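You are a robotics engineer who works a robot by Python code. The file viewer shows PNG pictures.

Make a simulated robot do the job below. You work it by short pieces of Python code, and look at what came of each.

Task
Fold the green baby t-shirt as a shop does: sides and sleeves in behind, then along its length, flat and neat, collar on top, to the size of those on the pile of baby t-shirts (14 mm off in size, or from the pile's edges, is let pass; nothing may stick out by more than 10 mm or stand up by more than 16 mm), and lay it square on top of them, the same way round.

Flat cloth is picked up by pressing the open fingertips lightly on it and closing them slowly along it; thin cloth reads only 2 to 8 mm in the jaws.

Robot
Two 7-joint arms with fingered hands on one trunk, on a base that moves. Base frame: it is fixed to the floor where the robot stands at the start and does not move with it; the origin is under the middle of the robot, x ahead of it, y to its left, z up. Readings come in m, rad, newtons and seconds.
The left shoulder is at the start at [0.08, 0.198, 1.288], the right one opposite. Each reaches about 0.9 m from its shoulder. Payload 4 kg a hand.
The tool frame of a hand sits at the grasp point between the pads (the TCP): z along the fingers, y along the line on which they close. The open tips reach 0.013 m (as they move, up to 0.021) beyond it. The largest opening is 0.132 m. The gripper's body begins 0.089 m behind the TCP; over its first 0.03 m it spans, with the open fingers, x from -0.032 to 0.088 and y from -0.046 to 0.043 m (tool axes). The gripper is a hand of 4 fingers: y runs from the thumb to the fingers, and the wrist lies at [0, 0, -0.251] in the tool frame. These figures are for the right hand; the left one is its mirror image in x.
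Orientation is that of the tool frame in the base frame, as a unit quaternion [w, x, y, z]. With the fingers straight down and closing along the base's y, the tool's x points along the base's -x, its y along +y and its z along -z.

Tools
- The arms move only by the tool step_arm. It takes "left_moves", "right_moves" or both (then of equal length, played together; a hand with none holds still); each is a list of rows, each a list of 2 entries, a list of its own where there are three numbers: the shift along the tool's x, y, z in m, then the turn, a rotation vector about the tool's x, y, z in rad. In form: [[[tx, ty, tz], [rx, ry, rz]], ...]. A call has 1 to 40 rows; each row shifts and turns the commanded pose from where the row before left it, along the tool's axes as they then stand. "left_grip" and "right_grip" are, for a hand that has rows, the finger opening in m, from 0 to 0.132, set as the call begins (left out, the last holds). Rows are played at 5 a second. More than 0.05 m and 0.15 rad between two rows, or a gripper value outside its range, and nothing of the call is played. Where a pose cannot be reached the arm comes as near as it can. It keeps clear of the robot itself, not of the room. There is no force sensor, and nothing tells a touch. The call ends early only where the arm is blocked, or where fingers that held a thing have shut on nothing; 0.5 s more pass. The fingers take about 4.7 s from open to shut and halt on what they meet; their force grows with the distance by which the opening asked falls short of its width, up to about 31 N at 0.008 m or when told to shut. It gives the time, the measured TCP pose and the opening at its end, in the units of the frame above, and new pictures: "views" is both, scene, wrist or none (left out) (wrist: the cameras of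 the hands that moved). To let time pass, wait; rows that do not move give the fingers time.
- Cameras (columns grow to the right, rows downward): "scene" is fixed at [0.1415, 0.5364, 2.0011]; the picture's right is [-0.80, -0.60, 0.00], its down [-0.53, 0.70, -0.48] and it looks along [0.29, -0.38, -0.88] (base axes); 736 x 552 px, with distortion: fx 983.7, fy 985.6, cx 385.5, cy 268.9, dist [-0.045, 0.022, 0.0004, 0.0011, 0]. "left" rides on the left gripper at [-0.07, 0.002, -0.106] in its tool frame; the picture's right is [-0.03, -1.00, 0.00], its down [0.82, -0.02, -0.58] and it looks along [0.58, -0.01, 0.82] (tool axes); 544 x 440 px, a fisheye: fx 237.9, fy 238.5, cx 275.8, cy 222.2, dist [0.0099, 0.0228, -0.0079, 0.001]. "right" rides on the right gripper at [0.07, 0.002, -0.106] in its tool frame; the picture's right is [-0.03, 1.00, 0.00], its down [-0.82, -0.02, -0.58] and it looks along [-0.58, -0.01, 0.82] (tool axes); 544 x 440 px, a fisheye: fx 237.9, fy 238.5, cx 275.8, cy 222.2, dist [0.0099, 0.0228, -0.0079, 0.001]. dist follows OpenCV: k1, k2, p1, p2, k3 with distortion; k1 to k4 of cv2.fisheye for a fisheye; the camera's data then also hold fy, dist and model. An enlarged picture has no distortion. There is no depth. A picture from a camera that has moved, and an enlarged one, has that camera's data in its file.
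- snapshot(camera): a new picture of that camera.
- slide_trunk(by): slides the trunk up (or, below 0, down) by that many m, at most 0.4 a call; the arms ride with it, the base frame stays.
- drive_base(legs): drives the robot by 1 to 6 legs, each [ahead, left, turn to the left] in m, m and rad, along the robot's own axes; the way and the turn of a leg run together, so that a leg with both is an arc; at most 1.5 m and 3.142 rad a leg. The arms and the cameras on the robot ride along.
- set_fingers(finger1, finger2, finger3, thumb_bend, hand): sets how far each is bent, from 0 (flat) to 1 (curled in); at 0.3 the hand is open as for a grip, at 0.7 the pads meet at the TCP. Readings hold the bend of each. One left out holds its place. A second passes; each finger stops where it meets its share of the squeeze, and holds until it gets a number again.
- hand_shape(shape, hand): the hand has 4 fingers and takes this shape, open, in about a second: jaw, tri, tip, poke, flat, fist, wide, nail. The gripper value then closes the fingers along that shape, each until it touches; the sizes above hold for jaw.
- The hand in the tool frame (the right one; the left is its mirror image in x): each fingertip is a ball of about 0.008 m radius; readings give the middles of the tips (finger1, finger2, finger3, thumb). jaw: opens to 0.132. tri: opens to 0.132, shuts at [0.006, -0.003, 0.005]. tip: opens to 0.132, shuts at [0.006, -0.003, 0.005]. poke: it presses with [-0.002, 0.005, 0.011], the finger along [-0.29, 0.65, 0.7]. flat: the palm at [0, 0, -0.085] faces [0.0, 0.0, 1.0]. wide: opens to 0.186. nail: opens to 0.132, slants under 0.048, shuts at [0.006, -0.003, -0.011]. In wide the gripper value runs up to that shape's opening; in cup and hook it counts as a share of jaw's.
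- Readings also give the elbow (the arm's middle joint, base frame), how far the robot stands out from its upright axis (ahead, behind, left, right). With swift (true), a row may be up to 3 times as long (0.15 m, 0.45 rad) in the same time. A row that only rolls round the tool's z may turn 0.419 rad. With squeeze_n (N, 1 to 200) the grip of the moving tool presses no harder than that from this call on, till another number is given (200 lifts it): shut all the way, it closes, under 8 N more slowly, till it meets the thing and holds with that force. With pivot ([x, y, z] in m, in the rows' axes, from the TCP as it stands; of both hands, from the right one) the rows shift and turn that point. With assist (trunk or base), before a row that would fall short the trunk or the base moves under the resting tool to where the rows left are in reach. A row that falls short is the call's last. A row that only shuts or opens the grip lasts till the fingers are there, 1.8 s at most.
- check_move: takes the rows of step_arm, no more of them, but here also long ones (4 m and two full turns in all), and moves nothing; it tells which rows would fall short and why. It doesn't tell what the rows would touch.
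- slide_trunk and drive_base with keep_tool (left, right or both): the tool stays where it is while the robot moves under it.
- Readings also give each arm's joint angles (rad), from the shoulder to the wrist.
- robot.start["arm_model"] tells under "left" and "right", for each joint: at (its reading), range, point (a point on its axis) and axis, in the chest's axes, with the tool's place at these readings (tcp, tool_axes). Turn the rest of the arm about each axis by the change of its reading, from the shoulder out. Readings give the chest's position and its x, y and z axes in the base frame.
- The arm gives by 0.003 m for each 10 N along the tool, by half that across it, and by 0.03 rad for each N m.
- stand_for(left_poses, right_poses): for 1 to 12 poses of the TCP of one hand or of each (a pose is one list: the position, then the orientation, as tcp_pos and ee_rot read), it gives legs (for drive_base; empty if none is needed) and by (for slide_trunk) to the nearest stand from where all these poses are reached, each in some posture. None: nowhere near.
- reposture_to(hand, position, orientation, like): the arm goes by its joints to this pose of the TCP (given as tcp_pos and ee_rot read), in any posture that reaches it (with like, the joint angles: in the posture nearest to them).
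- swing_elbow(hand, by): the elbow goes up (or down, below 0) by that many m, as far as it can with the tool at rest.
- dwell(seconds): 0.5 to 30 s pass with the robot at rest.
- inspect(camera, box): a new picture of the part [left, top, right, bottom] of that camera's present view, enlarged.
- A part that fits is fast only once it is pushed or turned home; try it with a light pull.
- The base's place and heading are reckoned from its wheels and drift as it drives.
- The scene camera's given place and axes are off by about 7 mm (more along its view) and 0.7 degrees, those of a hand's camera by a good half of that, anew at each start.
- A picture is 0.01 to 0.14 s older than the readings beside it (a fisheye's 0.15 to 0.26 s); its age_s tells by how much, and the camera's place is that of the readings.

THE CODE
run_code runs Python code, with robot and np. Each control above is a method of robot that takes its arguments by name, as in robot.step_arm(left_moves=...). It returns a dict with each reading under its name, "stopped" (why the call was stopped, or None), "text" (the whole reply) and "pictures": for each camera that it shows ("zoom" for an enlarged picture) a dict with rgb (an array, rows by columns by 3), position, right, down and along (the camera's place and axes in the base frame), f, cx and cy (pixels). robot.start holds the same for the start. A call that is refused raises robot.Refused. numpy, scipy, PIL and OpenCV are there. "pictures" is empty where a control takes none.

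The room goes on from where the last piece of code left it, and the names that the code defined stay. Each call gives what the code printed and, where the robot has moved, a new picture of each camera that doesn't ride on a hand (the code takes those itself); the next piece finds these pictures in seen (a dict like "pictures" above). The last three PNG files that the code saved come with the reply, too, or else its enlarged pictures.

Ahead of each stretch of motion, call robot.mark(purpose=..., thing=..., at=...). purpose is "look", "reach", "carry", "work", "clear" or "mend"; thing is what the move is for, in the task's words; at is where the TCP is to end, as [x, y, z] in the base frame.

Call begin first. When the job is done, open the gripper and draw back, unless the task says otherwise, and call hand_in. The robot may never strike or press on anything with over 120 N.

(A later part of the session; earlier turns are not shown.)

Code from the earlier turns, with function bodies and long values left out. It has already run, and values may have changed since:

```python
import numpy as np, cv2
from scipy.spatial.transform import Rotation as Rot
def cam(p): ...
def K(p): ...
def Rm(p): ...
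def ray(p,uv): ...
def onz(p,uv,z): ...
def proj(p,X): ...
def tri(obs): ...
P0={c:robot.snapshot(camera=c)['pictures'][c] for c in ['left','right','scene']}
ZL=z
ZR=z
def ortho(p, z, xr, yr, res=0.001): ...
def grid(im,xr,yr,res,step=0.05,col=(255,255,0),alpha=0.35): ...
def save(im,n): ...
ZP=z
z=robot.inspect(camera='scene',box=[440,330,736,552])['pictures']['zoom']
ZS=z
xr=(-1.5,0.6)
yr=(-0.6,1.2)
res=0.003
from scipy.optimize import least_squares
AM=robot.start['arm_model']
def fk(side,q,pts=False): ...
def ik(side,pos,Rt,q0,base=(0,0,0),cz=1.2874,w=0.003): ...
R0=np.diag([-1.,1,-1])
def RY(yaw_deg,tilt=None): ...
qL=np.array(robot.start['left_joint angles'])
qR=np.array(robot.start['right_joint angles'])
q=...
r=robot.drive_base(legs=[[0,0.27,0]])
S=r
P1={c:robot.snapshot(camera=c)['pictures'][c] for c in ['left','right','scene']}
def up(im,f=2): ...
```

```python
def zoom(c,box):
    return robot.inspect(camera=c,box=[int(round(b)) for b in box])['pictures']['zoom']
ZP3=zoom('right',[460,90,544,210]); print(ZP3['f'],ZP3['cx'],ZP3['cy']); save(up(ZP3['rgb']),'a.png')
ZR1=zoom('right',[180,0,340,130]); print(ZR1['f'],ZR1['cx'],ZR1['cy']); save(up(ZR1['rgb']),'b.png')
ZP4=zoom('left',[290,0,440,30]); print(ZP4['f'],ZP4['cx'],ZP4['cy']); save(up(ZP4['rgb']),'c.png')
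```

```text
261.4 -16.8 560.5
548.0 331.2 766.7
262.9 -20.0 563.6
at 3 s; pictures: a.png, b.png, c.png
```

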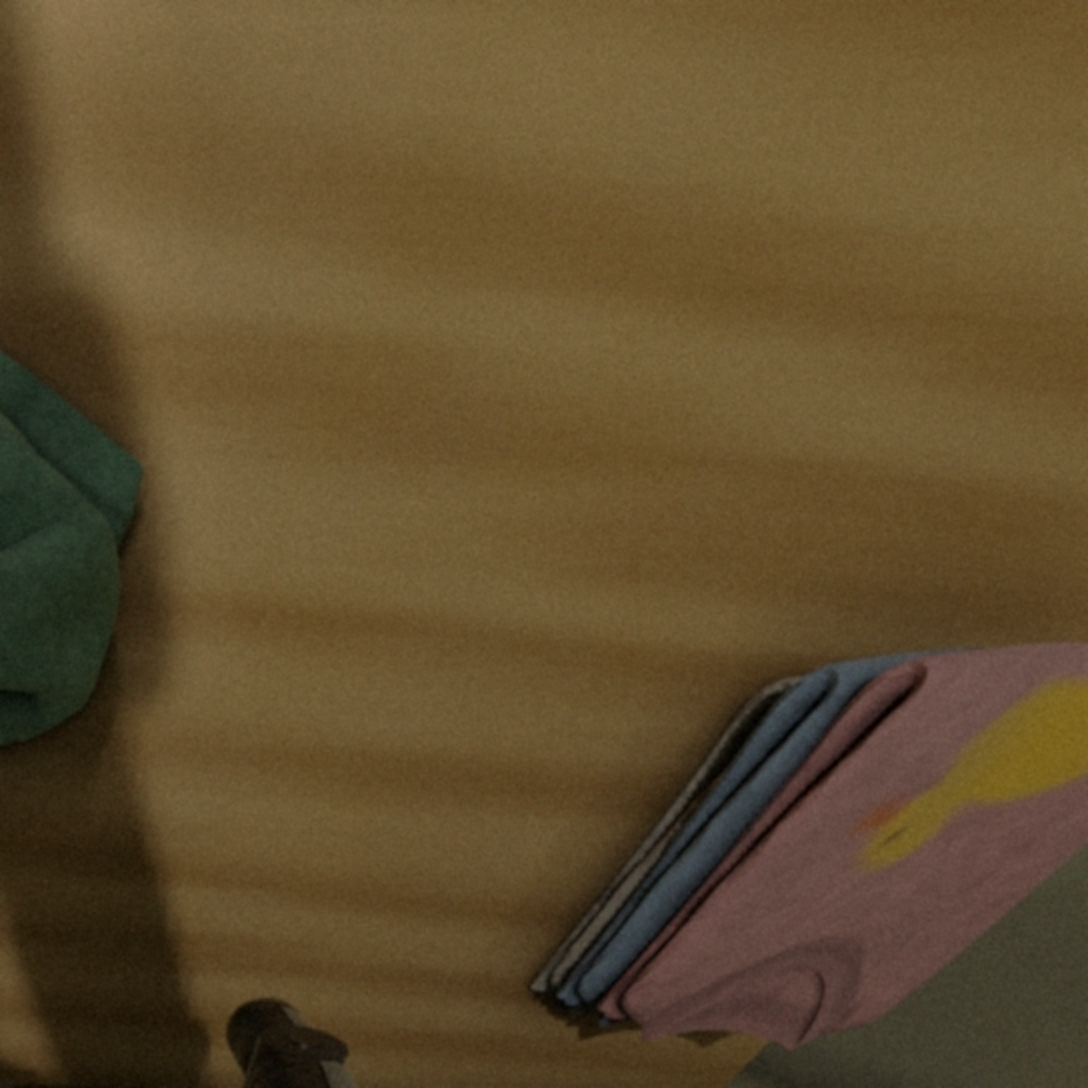

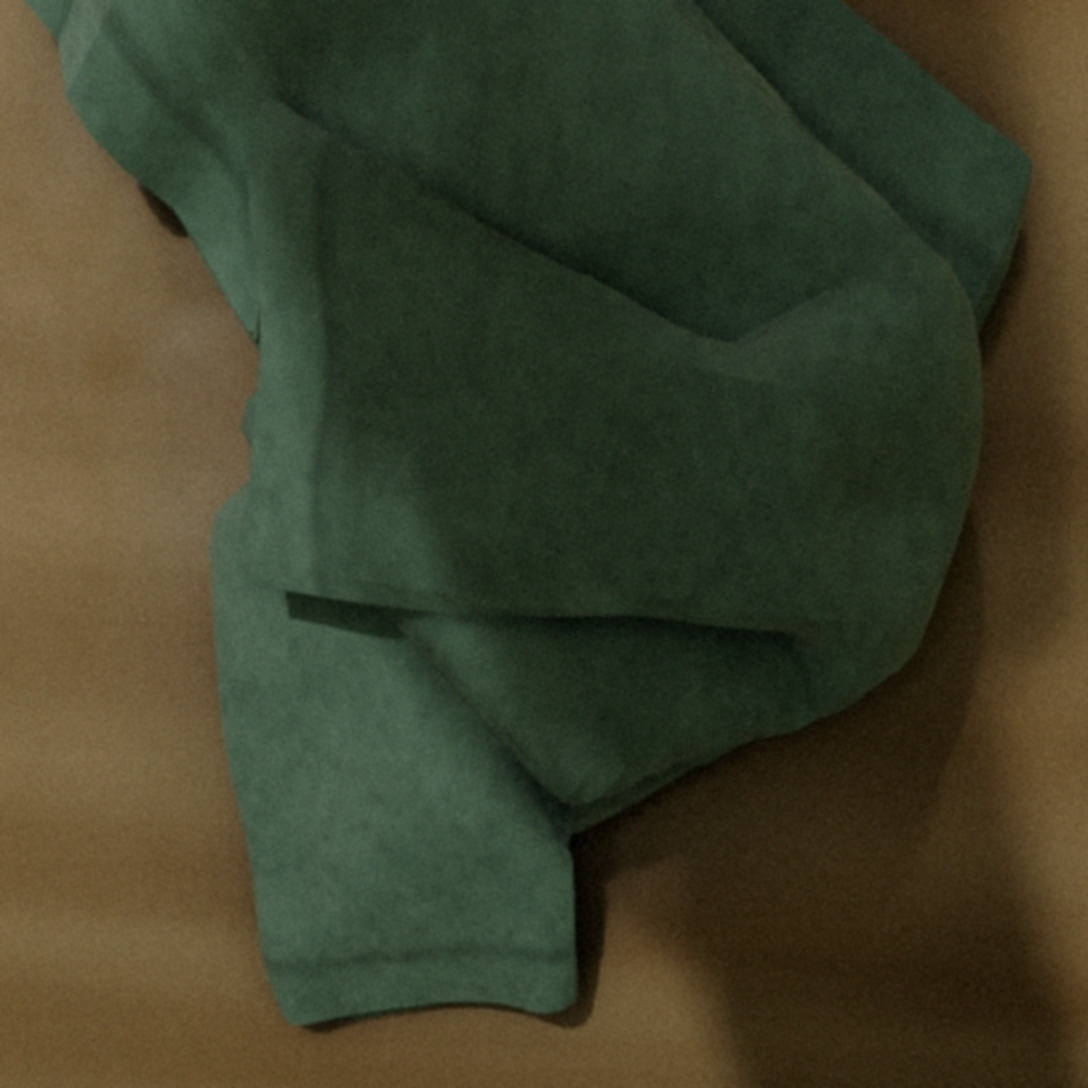

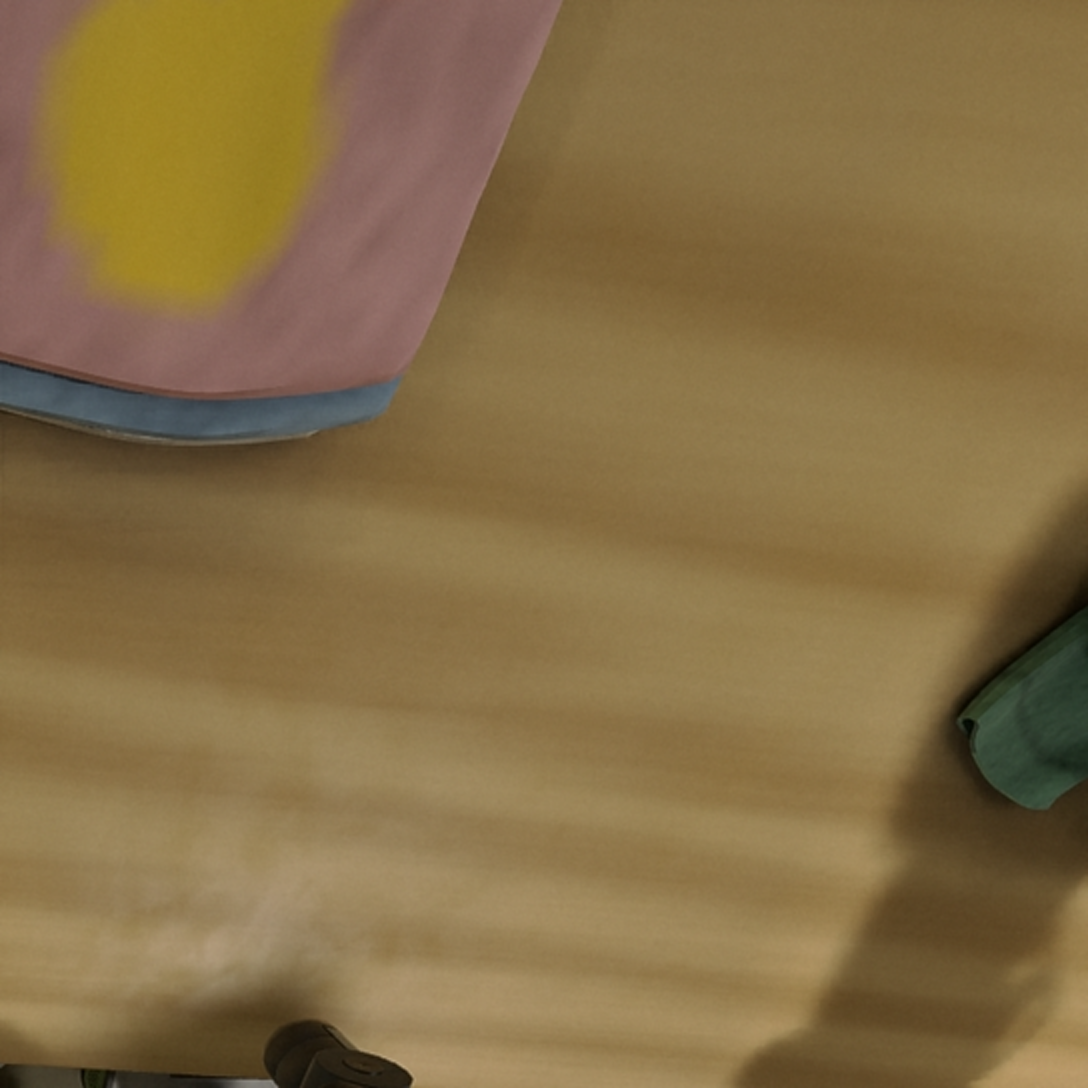

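```python
# pile's near right top corner in three views
print(tri([(ZP,(327,190)),(ZP3,(463,333)),(ZP4,(204,186))]))
print(tri([(ZP,(327,190)),(ZP4,(204,186))]))
print('table far right corner',tri([(P0['right'],(246,197.5)),(P1['right'],(108,202))]))
print('table near left corner',tri([(P0['left'],(78,193)),(P1['left'],(220.5,189.5))]))
print('sleeve',tri([(ZR,(58,512)),(ZR1,(150,512))]),tri([(ZR,(148,510)),(ZR1,(286,504))]))
xr=(0.45,0.8);yr=(0.55,0.9);res=0.0007
a=grid(ortho(P1['right'],0.84,xr,yr,res),xr,yr,res,0.05);b=grid(ortho(ZP3,0.84,xr,yr,res),xr,yr,res,0.05);c=grid(ortho(ZP4,0.84,xr,yr,res),xr,yr,res,0.05);d=grid(ortho(ZP,0.84,xr,yr,res),xr,yr,res,0.05)
save(np.vstack([np.hstack([a,b]),np.hstack([c,d])]),'a.png')
Z1=zoom('scene',[215,315,395,500])
ZR2=zoom('right',[170,0,360,20]); print(ZR2['f'],ZR2['cx'],ZR2['cy'])
xr=(0.37,0.65);yr=(0.12,0.40);res=0.0005
def br(im,g=0.75): return (255*(im/255.)**g).astype(np.uint8)
ims=[grid(br(ortho(p,0.81,xr,yr,res)),xr,yr,res,0.05) for p in (Z1,ZR2,ZL,ZR)]
save(np.vstack([np.hstack(ims[:2]),np.hstack(ims[2:])]),'b.png')
save(up(br(Z1['rgb'])),'c.png')
```

```text
(array([0.529, 0.651, 0.851]), [0.0028821165656564922, 0.008352746249853441, 0.0056859090778909336])
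(array([0.524, 0.65 , 0.852]), [0.0012012795430975621, 0.0012012795430975539])
table far right corner (array([ 0.74 , -0.045,  0.796]), [0.0024785021971297045, 0.0024785021971299543])
table near left corner (array([0.284, 0.842, 0.804]), [0.0022457898719654905, 0.0022457898719655672])
sleeve (array([0.617, 0.175, 0.797]), [0.001469124326370515, 0.0014691243263705435]) (array([0.613, 0.251, 0.809]), [0.0028942991036716155, 0.0028942991036714255])
452.6 307.7 844.3
at 3 s; pictures: a.png, b.png, c.png
```

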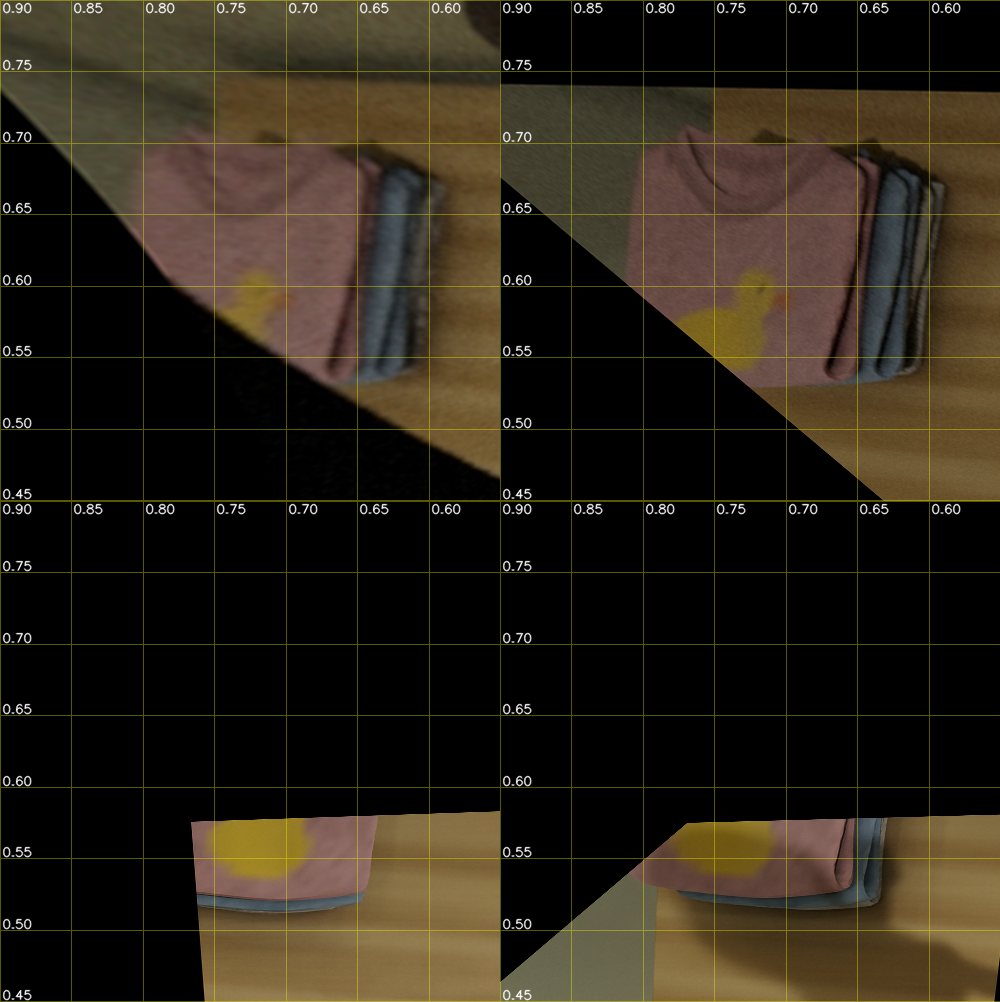

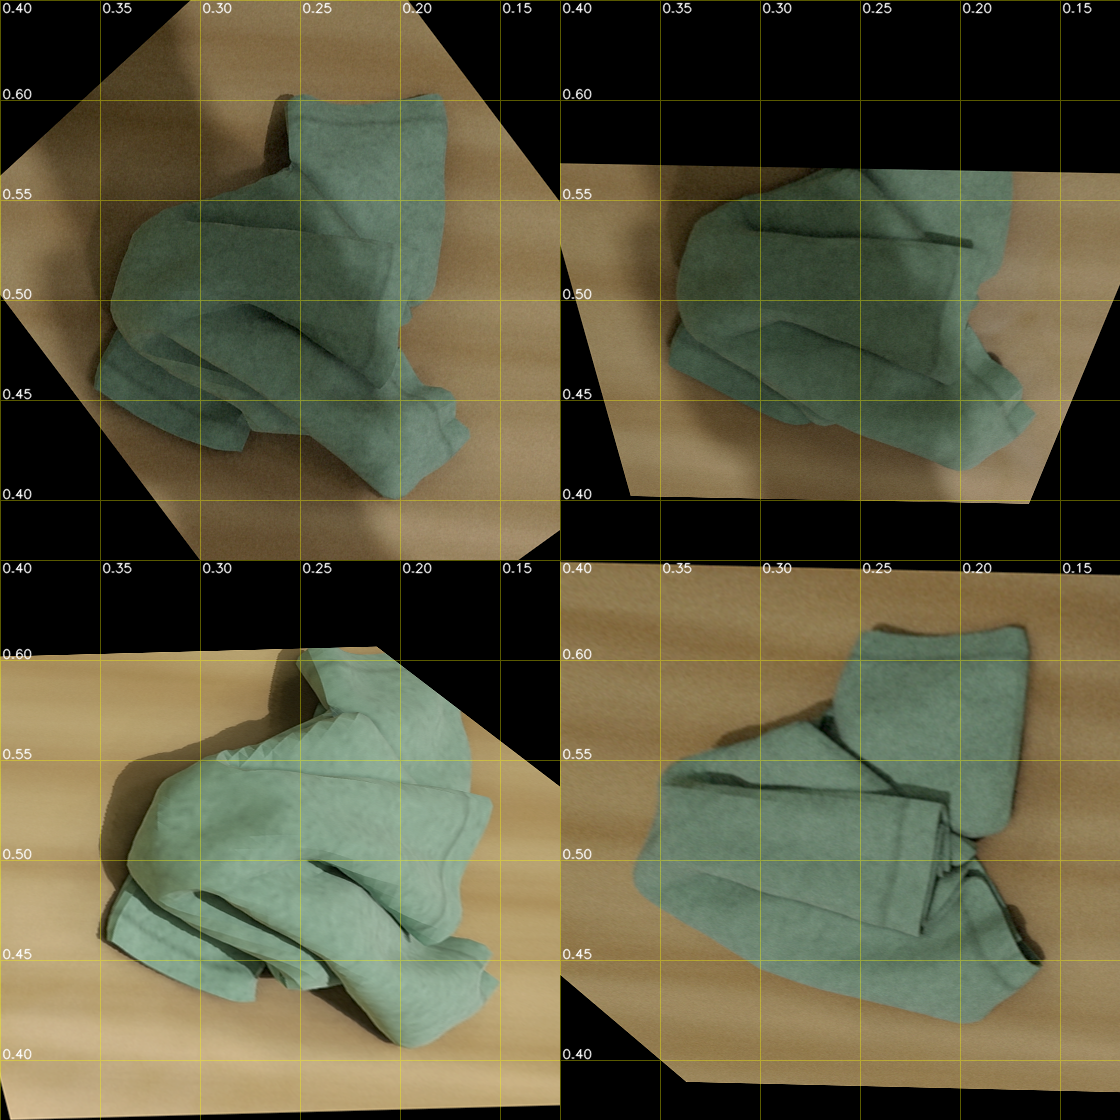

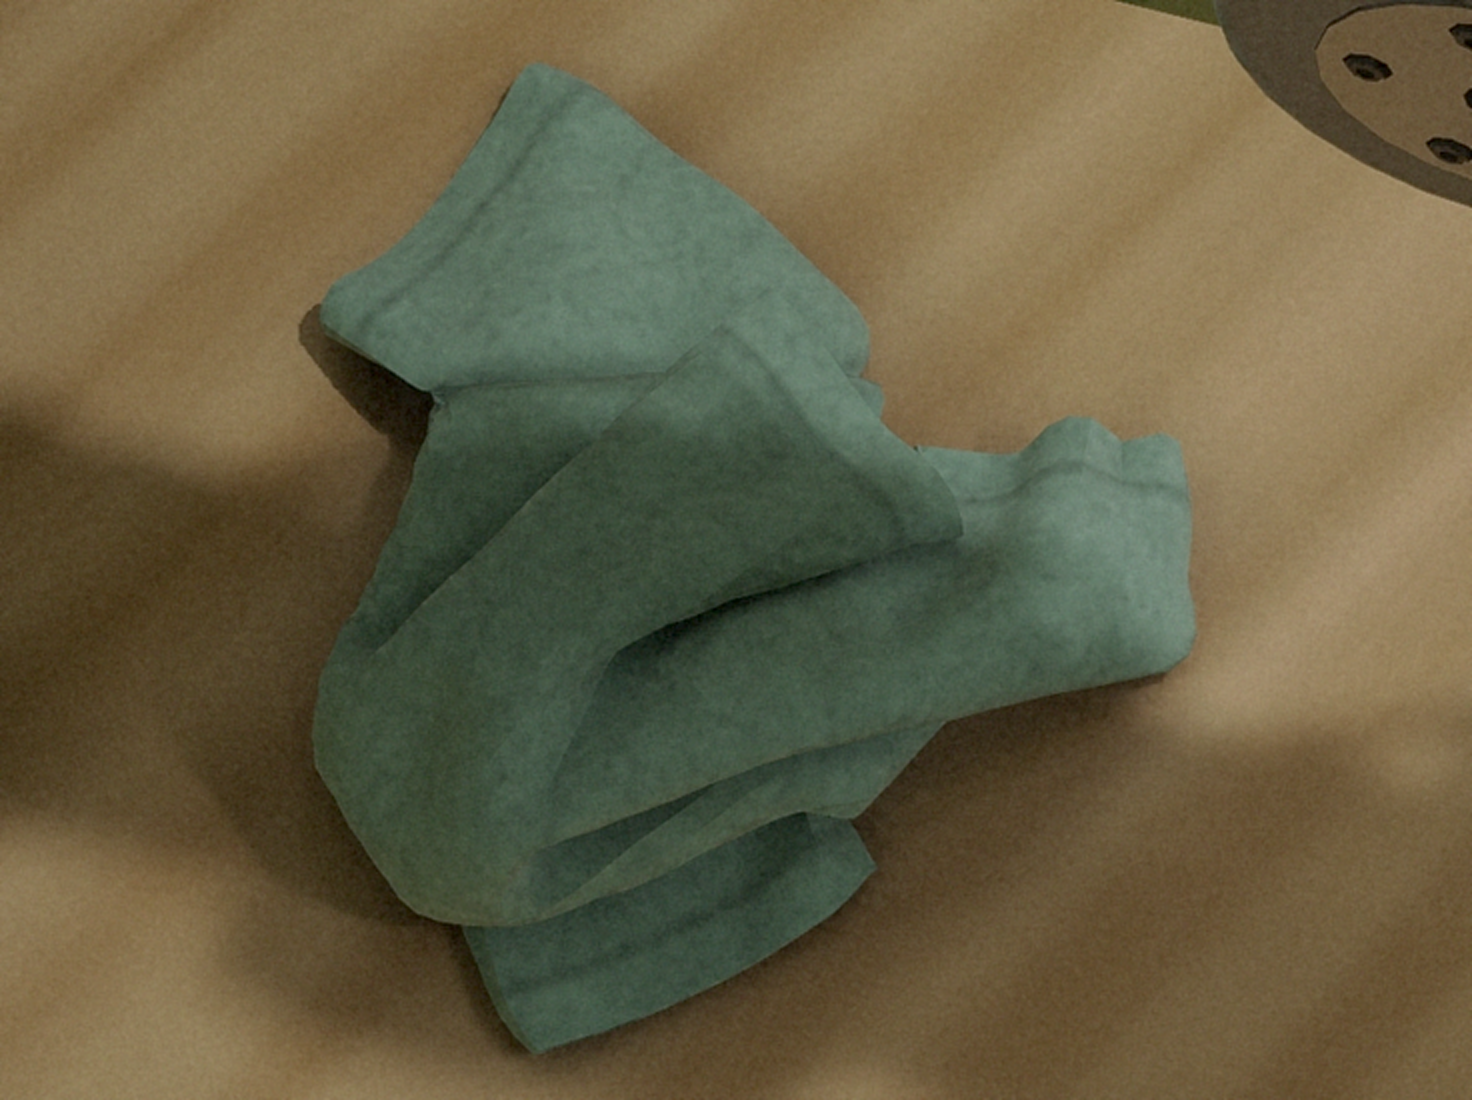

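```python
from scipy.spatial.transform import Slerp
from scipy.interpolate import PchipInterpolator
def q2R(q): return Rot.from_quat([q[1],q[2],q[3],q[0]]).as_matrix()
def R2q(R):
    q=Rot.from_matrix(R).as_quat(); return [float(q[3]),float(q[0]),float(q[1]),float(q[2])]
def meas(s,r=None):
    r=r or S; return np.array(r[s+'_tcp_pos'],float),q2R(r[s+'_ee_rot'])
CMD={s:meas(s) for s in ('left','right')}
def resync(*ss):
    for s in ss or ('left','right'): CMD[s]=meas(s)
def rows_from(start,poses):
    p,R=start; rows=[]
    for p2,R2 in poses:
        p2=np.array(p2,float)
        rows.append([[float(v) for v in R.T@(p2-p)],[float(v) for v in Rot.from_matrix(R.T@R2).as_rotvec()]]); p,R=p2,R2
    return rows
def path(start,wps,n=None,v=0.04,w=0.14,ease=True):
    # smooth path through the waypoints [(p,R),...]; returns the poses of the rows
    P=[np.array(start[0],float)]+[np.array(a,float) for a,b in wps]; Rs=[start[1]]+[b for a,b in wps]
    d=[max(np.linalg.norm(P[i+1]-P[i])/v,Rot.from_matrix(Rs[i].T@Rs[i+1]).magnitude()/w,1e-3) for i in range(len(P)-1)]
    t=np.r_[0,np.cumsum(d)]
    f=PchipInterpolator(t,np.array(P),axis=0) if len(P)>2 else (lambda u: P[0]+(P[1]-P[0])*(np.array(u)/t[-1])[:,None])
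    sl=Slerp(t,Rot.from_matrix(np.array(Rs)))
    m=n or max(1,int(np.ceil(t[-1])))
    while True:
        if ease and m>=4:
            wt=np.ones(m); wt[0]=0.6; wt[-1]=0.45; wt[-2]=0.8
        else: wt=np.ones(m)
        u=np.clip(np.cumsum(wt)/wt.sum()*t[-1],0,t[-1])
        poses=list(zip(f(u),sl(u).as_matrix()))
        rr=rows_from(start,poses)
        if n or (max(np.linalg.norm(a) for a,b in rr)<min(0.049,v*1.25) and max(np.linalg.norm(b) for a,b in rr)<0.149): return poses
        m+=1
LOG=[]
def play(L=None,Rr=None,gl=None,gr=None,check=False,quiet=False,**kw):
    global S
    n=max(len(L or []),len(Rr or [])); a={}
    for s,ps,g in (('left',L,gl),('right',Rr,gr)):
        if ps is None and g is None: continue
        ps=list(ps) if ps else [CMD[s]]
        ps=ps+[ps[-1]]*(max(n,1)-len(ps))
        a[s+'_moves']=rows_from(CMD[s],ps); a['_'+s]=ps[-1]
        if g is not None and not check: a[s+'_grip']=float(g)
    ends={s:a.pop('_'+s) for s in ('left','right') if '_'+s in a}
    if check: return robot.check_move(**a)
    r=robot.step_arm(**a,**kw); S=r; LOG.append(r['text'])
    for s,e in ends.items(): CMD[s]=(np.array(e[0],float),e[1])
    if r['stopped']: print('STOPPED',r['stopped']); print(r['text'])
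    if not quiet: status(*ends.keys())
    return r
def status(*ss):
    for s in ss or ('left','right'):
        p,R=meas(s)
        print(f"t={S['time']} {s}: p={np.round(p,4).tolist()} err_mm={np.round((p-CMD[s][0])*1000,1).tolist()} rot_err={np.round(Rot.from_matrix(R@CMD[s][1].T).as_rotvec(),3).tolist()} gap={S[s+'_finger_gap']} bend={S[s+'_bend']}")
def go(L=None,Rr=None,v=0.04,w=0.14,**kw):
    pl=path(CMD['left'],L,v=v,w=w) if L else None; pr=path(CMD['right'],Rr,v=v,w=w) if Rr else None
    if pl and pr:
        n=max(len(pl),len(pr)); pl=path(CMD['left'],L,n=n,v=v,w=w); pr=path(CMD['right'],Rr,n=n,v=v,w=w)
    return play(pl,pr,**kw)
def tips(s,r=None):
    r=r or S; p,R=meas(s,r); return p+np.array(r[s+'_fingertips'])@R.T
def snap(c): return robot.snapshot(camera=c)['pictures'][c]
W1=[([0.46,0.655,1.02],RY(-145))]
print(go(L=W1,check=True)['text'])
robot.mark(purpose='reach',thing='green baby t-shirt (near sleeve)',at=[0.46,0.655,1.02])
go(L=W1)
PL2=snap('left'); save(up(PL2['rgb']),'a.png')
uv=proj(PL2,[[0.52,0.63,0.85],[0.71,0.63,0.85],[0.52,0.81,0.85],[0.71,0.81,0.85]]); print(uv)
ZP5=zoom('left',[uv[:,0].min()-10,uv[:,1].min()-10,uv[:,0].max()+10,uv[:,1].max()+10]); save(up(ZP5['rgb']),'b.png')
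```

```text
left hand would fall short: row 5, 8 (row 5: joint 3, 6 at its end (1 is at the shoulder); short by 0.004 m and 0.052 rad; the last pose is in reach with the trunk moved by 0.05 m; with assist the robot looks for a place from which the rows are in reach)
left fingertips at the last pose, as now bent (base frame): [[0.486, 0.582, 1.016], [0.516, 0.602, 1.016], [0.431, 0.724, 1.016], [0.401, 0.703, 1.016]]
t=4.1 left: p=[0.3872, 0.742, 0.9927] err_mm=[-72.8, 87.0, -27.3] rot_err=[0.003, -0.002, 1.928] gap=0.1319 bend=[0.3, 0.3, 0.3, 0.3]
[[ 299.77   -23.911]
 [ 195.258 -133.064]
 [ 152.96    81.422]
 [  70.282  -23.866]]
Traceback (most recent call last):
  File "code10", line 70, in <module>
    ZP5=zoom('left',[uv[:,0].min()-10,uv[:,1].min()-10,uv[:,0].max()+10,uv[:,1].max()+10]); save(up(ZP5['rgb']),'b.png')
  File "code8", line 3, in zoom
    return robot.inspect(camera=c,box=[int(round(b)) for b in box])['pictures']['zoom']
           ~~~~~~~~~~~~~^^^^^^^^^^^^^^^^^^^^^^^^^^^^^^^^^^^^^^^^^^^
Refused: -143 is not a number from 0 to 440
at 4 s; pictures: scene, a.png
```

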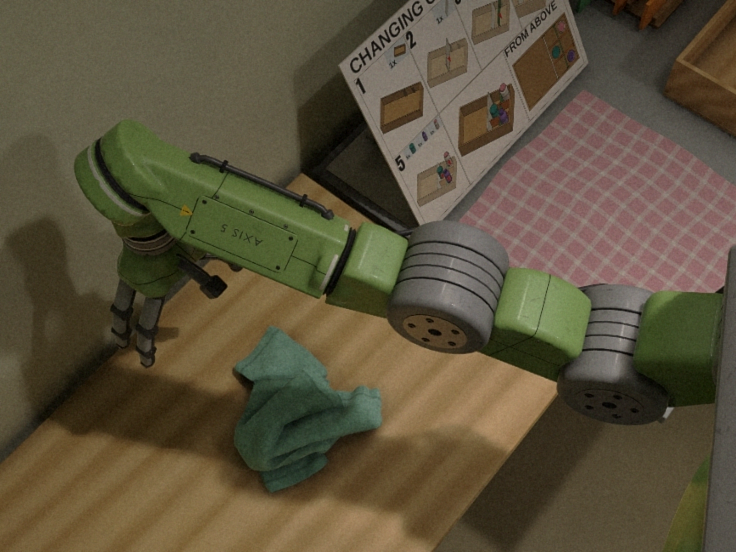

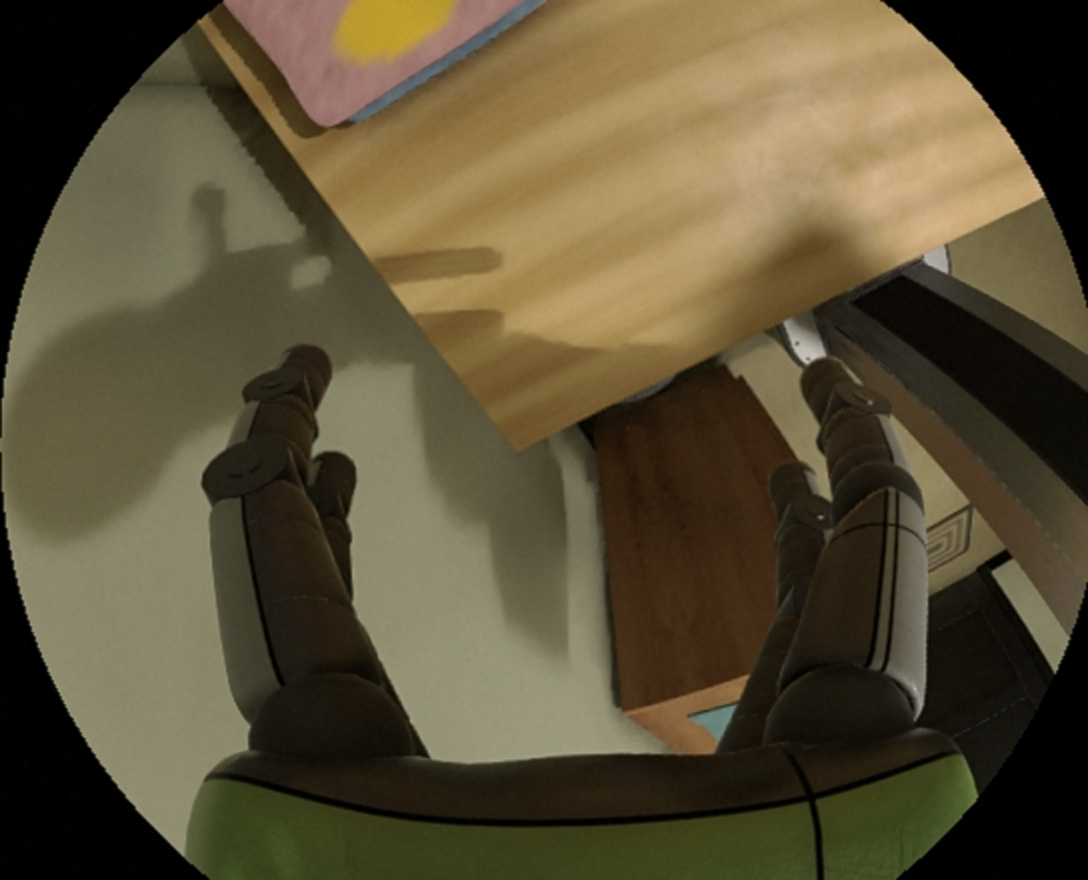

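```python
print(S['text'])
resync('left')
for W in ([([0.47,0.655,0.98],RY(-145))],[([0.48,0.66,0.99],RY(-145))],[([0.48,0.68,1.0],RY(-145))],[([0.47,0.655,0.96],RY(-145))]):
    c=go(L=W,check=True); print(c['text'].split('\n')[0]); 
print(c.keys())
```

```text
time: 4.1
left_tcp_pos: [0.3872, 0.742, 0.9927]
left_ee_rot: [-0.001, 0.297, 0.955, 0.001]
left_finger_gap: 0.1319
left_shape: jaw
left_bend: [0.3, 0.3, 0.3, 0.3]
left_fingertips: [[-0.0177, 0.0741, 0.0046], [0.018, 0.0744, 0.0046], [0.018, -0.0736, 0.0047], [-0.0181, -0.0732, 0.0047]]
left_joint angles: [0.724, -0.262, 1.66, 0.67, 1.311, -2.882, 1.553]
left_elbow: [0.172, 0.549, 1.132]
left hand out of reach, approached as far as the arm can: row 5 (row 5: joint 3, 6 at its end (1 is at the shoulder); short by 0.004 m and 0.052 rad)
right_tcp_pos: [0.6267, 0.2746, 1.0171]
right_ee_rot: [-0.001, -0.003, 1.0, -0.001]
right_finger_gap: 0.1319
right_shape: jaw
right_bend: [0.3, 0.3, 0.3, 0.3]
right_fingertips: [[0.0178, 0.0742, 0.0056], [-0.0182, 0.0744, 0.0043], [-0.0181, -0.0741, 0.004], [0.0184, -0.0741, 0.0045]]
right_joint angles: [-0.354, 0.756, 0.86, 0.272, 2.218, 2.417, 1.002]
right_elbow: [0.342, 0.167, 1.209]
left joints allow a turn about the tool's z of: [4.538, -1.396]
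trunk travel left (down, up): [-0.697, 0.143]
robot x, y, heading: [-0.002, 0.2606, 0.009]
stands out: [0.69, 0.28, 0.56, 0.28]
chest position: [0.0008, 0.2676, 1.2874]
chest axes: [[1.0, 0.0051, -0.0027], [-0.0051, 1.0, -0.0014], [0.0027, 0.0014, 1.0]]
every row is in reach
every row is in reach
every row is in reach
every row is in reach
dict_keys(['stopped', 'text', 'every row is in reach', 'left fingertips at the last pose, as now bent (base frame)', 'pictures'])
at 4 s; pictures: scene
```

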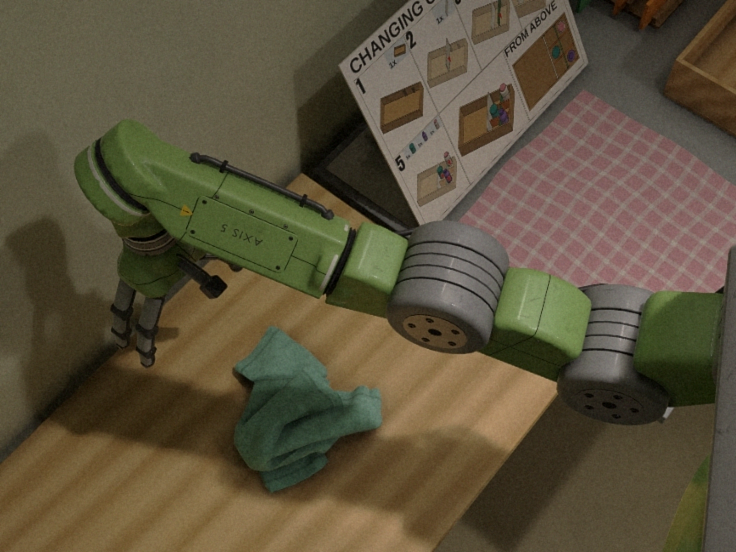

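```python
def cmd_est(s):
    c=robot.check_move(**{s+'_moves':[[[0,0,0],[0,0,0]]]})
    T=np.array(c[s+' fingertips at the last pose, as now bent (base frame)']); F=np.array(S[s+'_fingertips'])
    return (T-F@meas(s)[1].T).mean(0)
print(cmd_est('left'),CMD['left'][0],cmd_est('right'),CMD['right'][0])
_play=play
def play(L=None,Rr=None,gl=None,gr=None,check=False,**kw):
    c=_play(L,Rr,gl,gr,check=True)
    if check: return c
    if 'every row is in reach' not in c['text']: raise RuntimeError(c['text'])
    return _play(L,Rr,gl,gr,**kw)
def zoomat(c,p,pts,m=8):
    uv=proj(p,pts); H,Wd=p['rgb'].shape[:2]
    b=[np.clip(uv[:,0].min()-m,0,Wd-20),np.clip(uv[:,1].min()-m,0,H-20),np.clip(uv[:,0].max()+m,20,Wd),np.clip(uv[:,1].max()+m,20,H)]
    return zoom(c,b)
def rect(xr,yr,z): return [[x,y,z] for x in (xr[0],np.mean(xr),xr[1]) for y in (yr[0],np.mean(yr),yr[1])]
robot.mark(purpose='reach',thing='green baby t-shirt (near sleeve)',at=[0.48,0.66,0.99])
go(L=[([0.48,0.66,0.99],RY(-150))])
PL3=snap('left'); save(up(PL3['rgb']),'a.png')
ZP5=zoomat('left',PL3,rect((0.52,0.71),(0.63,0.81),0.85)); save(up(ZP5['rgb']),'b.png')
xr=(0.48,0.76);yr=(0.58,0.86);res=0.0004
save(grid(ortho(ZP5,0.852,xr,yr,res),xr,yr,res,0.02),'c.png')
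```

```text
[0.385 0.741 0.993] [0.387 0.742 0.993] [0.625 0.273 1.018] [0.627 0.276 1.017]
t=8.2 left: p=[0.4783, 0.6595, 0.9904] err_mm=[-1.7, -0.5, 0.4] rot_err=[-0.004, -0.001, -0.002] gap=0.1319 bend=[0.3, 0.3, 0.3, 0.3]
at 8 s; pictures: scene, a.png, b.png, c.png
```

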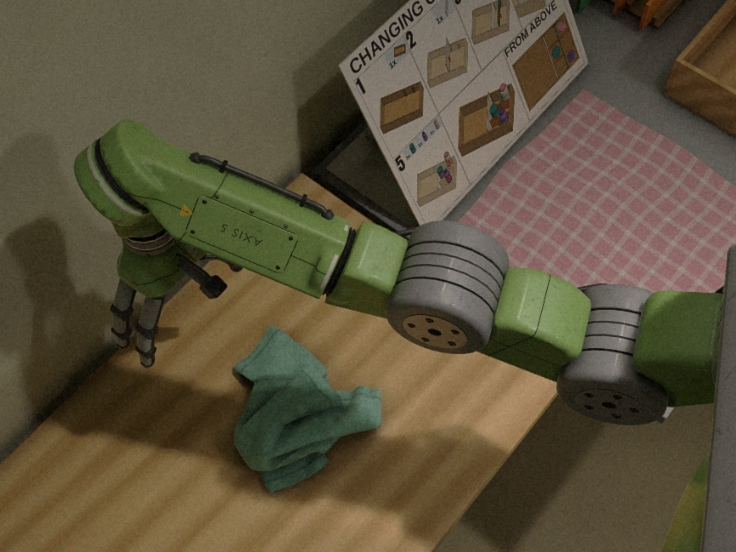

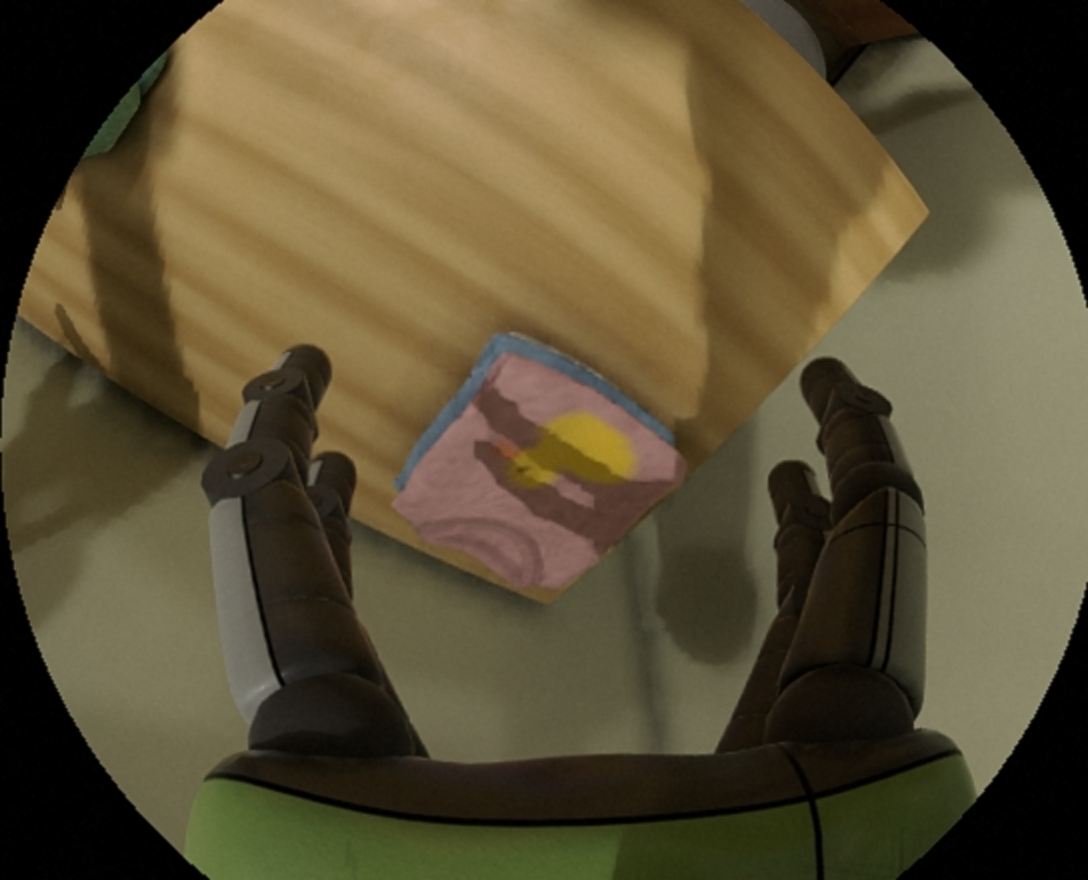

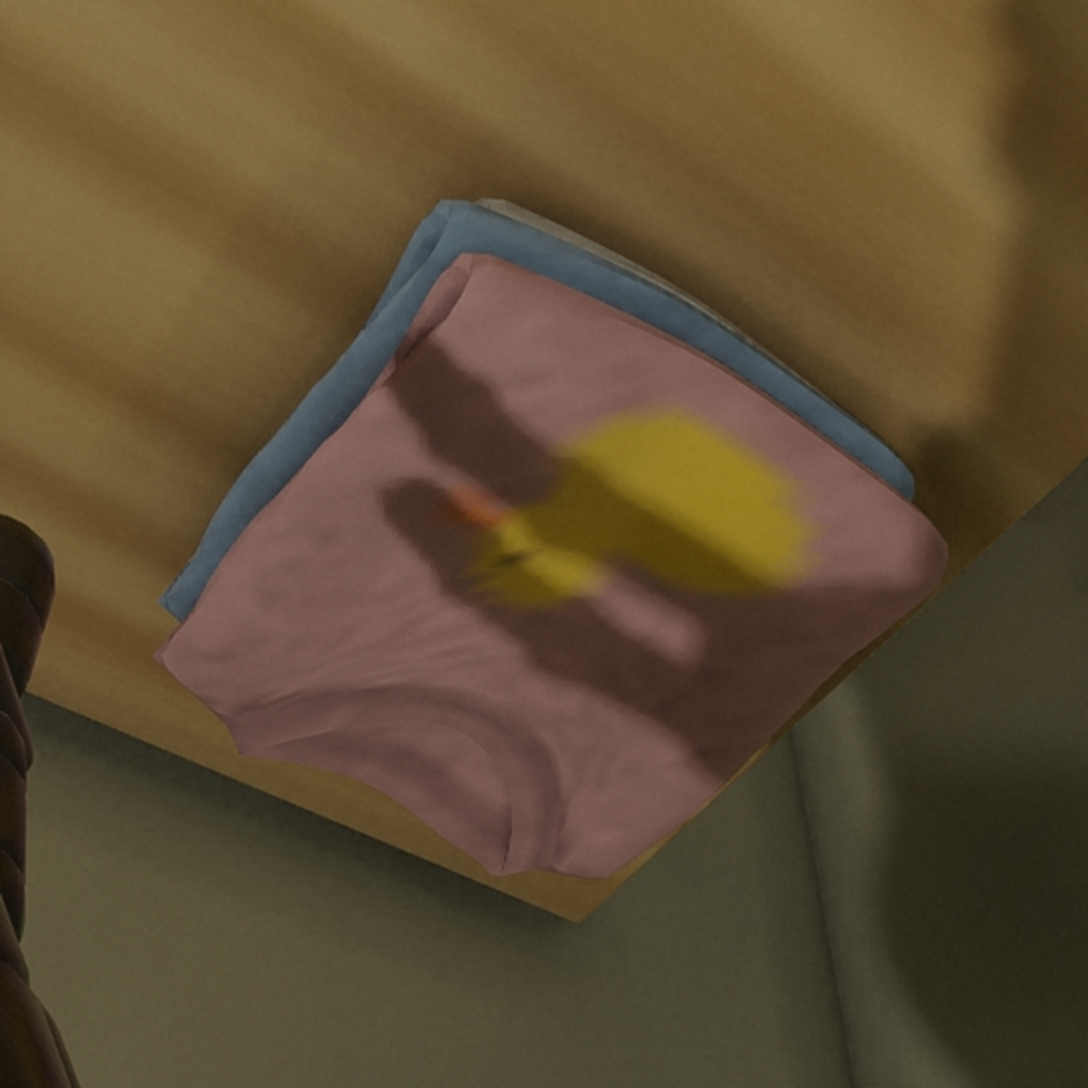

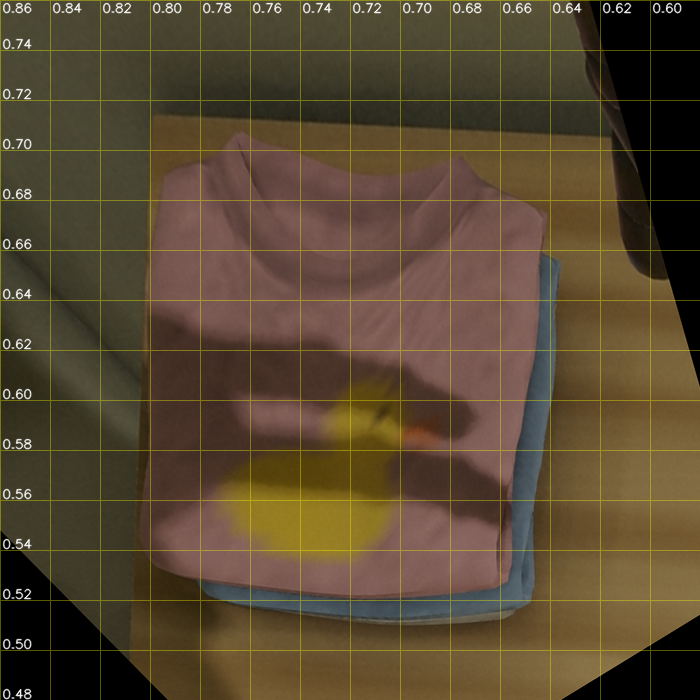

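```python
print('eye',tri([(ZP5,(257,279)),(ZP3,(448,417))]))
print('collar L',tri([(ZP5,(249,437)),(ZP3,(396,524))]))
print('collar R',tri([(ZP5,(120,377)),(ZP3,(323,518))]))
print('corner',tri([(ZP5,(234,127)),(ZP3,(460,332)),(ZP,(327,190))]))
print('far left table corner',tri([(ZP5,(289,461)),(P1['right'],(509,215))]))
PL2z=None
print('near left table corner',tri([(PL3,(464.5,106)),(P1['left'],(220.5,189.5)),(PL2,(260,226))]))
resync()
WL=[([0.415,0.30,0.90],RY(-204))]; WR=[([0.59,0.185,0.89],RY(0))]
print(go(L=WL,Rr=WR,check=True)['text'])
WL2=WL+[([0.425,0.29,0.82],RY(-204))]; WR2=WR+[([0.59,0.185,0.82],RY(0))]
print(go(L=WL2,Rr=WR2,check=True)['text'])
```

```text
eye (array([0.597, 0.709, 0.846]), [0.0008755312632064324, 0.0008755312632063514])
collar L (array([0.713, 0.768, 0.843]), [0.0026015906619615897, 0.0026015906619615437])
collar R (array([0.704, 0.677, 0.843]), [0.0030261574899794223, 0.0030261574899792688])
corner (array([0.533, 0.66 , 0.841]), [0.00046599999675491914, 0.004162850525178145, 0.004007034883934187])
far left table corner (array([0.786, 0.842, 0.788]), [0.003521704869123546, 0.0035217048691231112])
near left table corner (array([0.294, 0.834, 0.828]), [0.002869895290080748, 0.002385986910825774, 0.004011891777083995])
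every row is in reach
left fingertips at the last pose, as now bent (base frame): [[0.37, 0.24, 0.893], [0.403, 0.225, 0.893], [0.463, 0.361, 0.894], [0.43, 0.375, 0.894]]
right fingertips at the last pose, as now bent (base frame): [[0.57, 0.258, 0.886], [0.606, 0.258, 0.886], [0.606, 0.11, 0.885], [0.57, 0.11, 0.885]]
left hand would fall short: row 2, 3, 4 (row 2: joint 3, 6 at its end (1 is at the shoulder); short by 0.013 m and 0.017 rad; another posture of the arm reaches the last pose; with assist the robot looks for a place from which the rows are in reach)
left fingertips at the last pose, as now bent (base frame): [[0.381, 0.23, 0.813], [0.414, 0.216, 0.813], [0.473, 0.351, 0.814], [0.44, 0.365, 0.814]]
right fingertips at the last pose, as now bent (base frame): [[0.571, 0.258, 0.815], [0.607, 0.258, 0.815], [0.607, 0.11, 0.815], [0.571, 0.11, 0.815]]
at 8 s; pictures: scene
```

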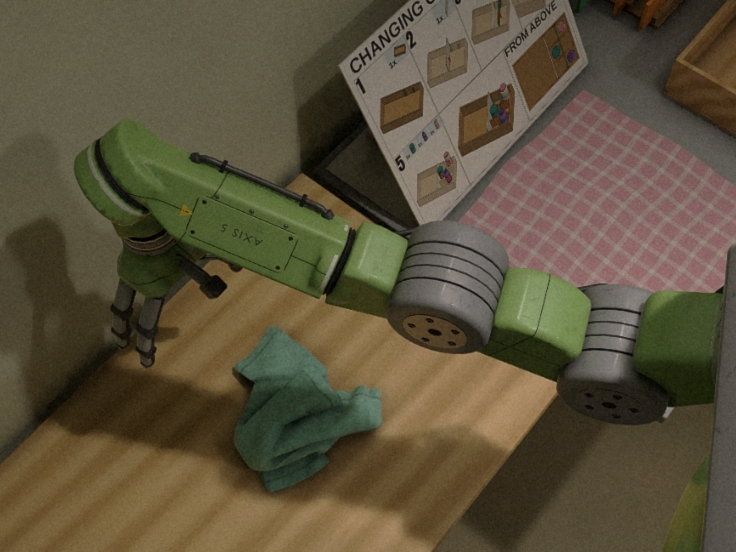

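```python
def reach_ok(side,pos,R,base=(0,0,0),cz=1.2874,seeds=None):
    sg=1 if side=='left' else 1
    best=9
    for q0 in (seeds or [np.array(S[side+'_joint angles'])]):
        q,e,a=ik(side,pos,R,q0,base,cz,w=0.0005)
        best=min(best,e+0.2*a)
        if best<0.001: break
    return best<0.001
import time
t0=time.time()
seedsR=[np.array([0,-0.2,1.3,0.8,2.17,2.47,0.8]),np.array([0,0.7,0.86,0.27,2.2,2.4,1.0])]
ds=np.arange(0.15,0.8,0.05)
for pitch in (0,25,50):
    print('pitch',pitch,'d:',ds)
    for dz in np.arange(-0.10,-0.66,-0.05):
        print(f'{dz:.2f}',''.join(' #' if reach_ok('right',[0.078+d,-0.198,1.2874+dz],RY(0,[0,-pitch,0]),seeds=seedsR) else ' .' for d in ds))
print(time.time()-t0)
```

```text
pitch 0 d: [0.15 0.2  0.25 0.3  0.35 0.4  0.45 0.5  0.55 0.6  0.65 0.7  0.75]
-0.10  . . . . . . . . . # . . .
-0.15  . . . . . . . . # # . . .
-0.20  . . . . . . . # # # . . .
-0.25  . . . . . . . # # # . . .
-0.30  . . . . . . # # # # . . .
-0.35  . . # # # # # # # # . . .
-0.40  # # # # # # # # # # . . .
-0.45  # # # # # # # # # # . . .
-0.50  # # # # # # # # # . . . .
-0.55  # # # # # # # # # . . . .
-0.60  # # # # # # # # . . . . .
-0.65  # # # # # # # # . . . . .
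pitch 25 d: [0.15 0.2  0.25 0.3  0.35 0.4  0.45 0.5  0.55 0.6  0.65 0.7  0.75]
-0.10  . . . . . . . # # # # # .
-0.15  . . . . . . . # # # # # .
-0.20  . . . . . # # # # # # # #
-0.25  . # # # # # # # # # # # #
-0.30  . # # # # # # # # # # # .
-0.35  . # # # # # # # # # # # .
-0.40  . # # # # # # # # # # # .
-0.45  # # # # # # # # # # # # .
-0.50  # # # # # # # # # # # . .
-0.55  # # # # # # # # # # # . .
-0.60  . # # # # # # # # . . . .
-0.65  . . . # # # # # . . . . .
pitch 50 d: [0.15 0.2  0.25 0.3  0.35 0.4  0.45 0.5  0.55 0.6  0.65 0.7  0.75]
-0.10  . . # # # # # # # # # # #
-0.15  . . . # # # # # # # # # #
-0.20  . . . # # # # # # # # # #
-0.25  . . . # # # # # # # # # #
-0.30  . . . # # # # # # # # # #
-0.35  . . . # # # # # # # # # #
-0.40  . . . # # # # # # # # # .
-0.45  . # . . . # # # # # . . .
-0.50  . # . . . . . . . . . . .
-0.55  . # . . . . . . . . . # .
-0.60  # # . . # # # . . . . . .
-0.65  # # # # # # # # # # . . .
23.2318012714386
at 8 s; pictures: none, as the robot has not moved
```

```python
robot.mark(purpose='reach',thing='green baby t-shirt (both sleeves)',at=[0.415,0.30,0.90])
go(L=WL,Rr=WR,gl=0.05,gr=0.05)
print(S['left_fingertips'],S['right_fingertips'])
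PL4=snap('left'); PR4=snap('right')
save(np.hstack([PL4['rgb'],PR4['rgb']]),'a.png')
ZL4=zoomat('left',PL4,rect((0.39,0.50),(0.22,0.37),0.805)); save(up(br(ZL4['rgb'])),'b.png')
ZR4=zoomat('right',PR4,rect((0.50,0.63),(0.14,0.28),0.805)); save(up(br(ZR4['rgb'])),'c.png')
```

```text
t=11.6 left: p=[0.4166, 0.301, 0.8982] err_mm=[1.6, 1.0, -1.8] rot_err=[0.005, -0.003, 0.004] gap=0.0493 bend=[0.55, 0.55, 0.55, 0.55]
t=11.6 right: p=[0.5893, 0.184, 0.8907] err_mm=[-0.7, -1.0, 0.7] rot_err=[0.0, -0.0, 0.006] gap=0.0485 bend=[0.55, 0.55, 0.55, 0.55]
[[-0.0177, 0.0332, 0.0048], [0.0181, 0.0326, 0.0047], [0.0179, -0.0337, 0.0053], [-0.0187, -0.0332, 0.0058]] [[0.0179, 0.0315, 0.0049], [-0.0181, 0.0315, 0.0051], [-0.0181, -0.032, 0.0055], [0.0182, -0.0322, 0.0052]]
at 12 s; pictures: scene, a.png, b.png, c.png
```

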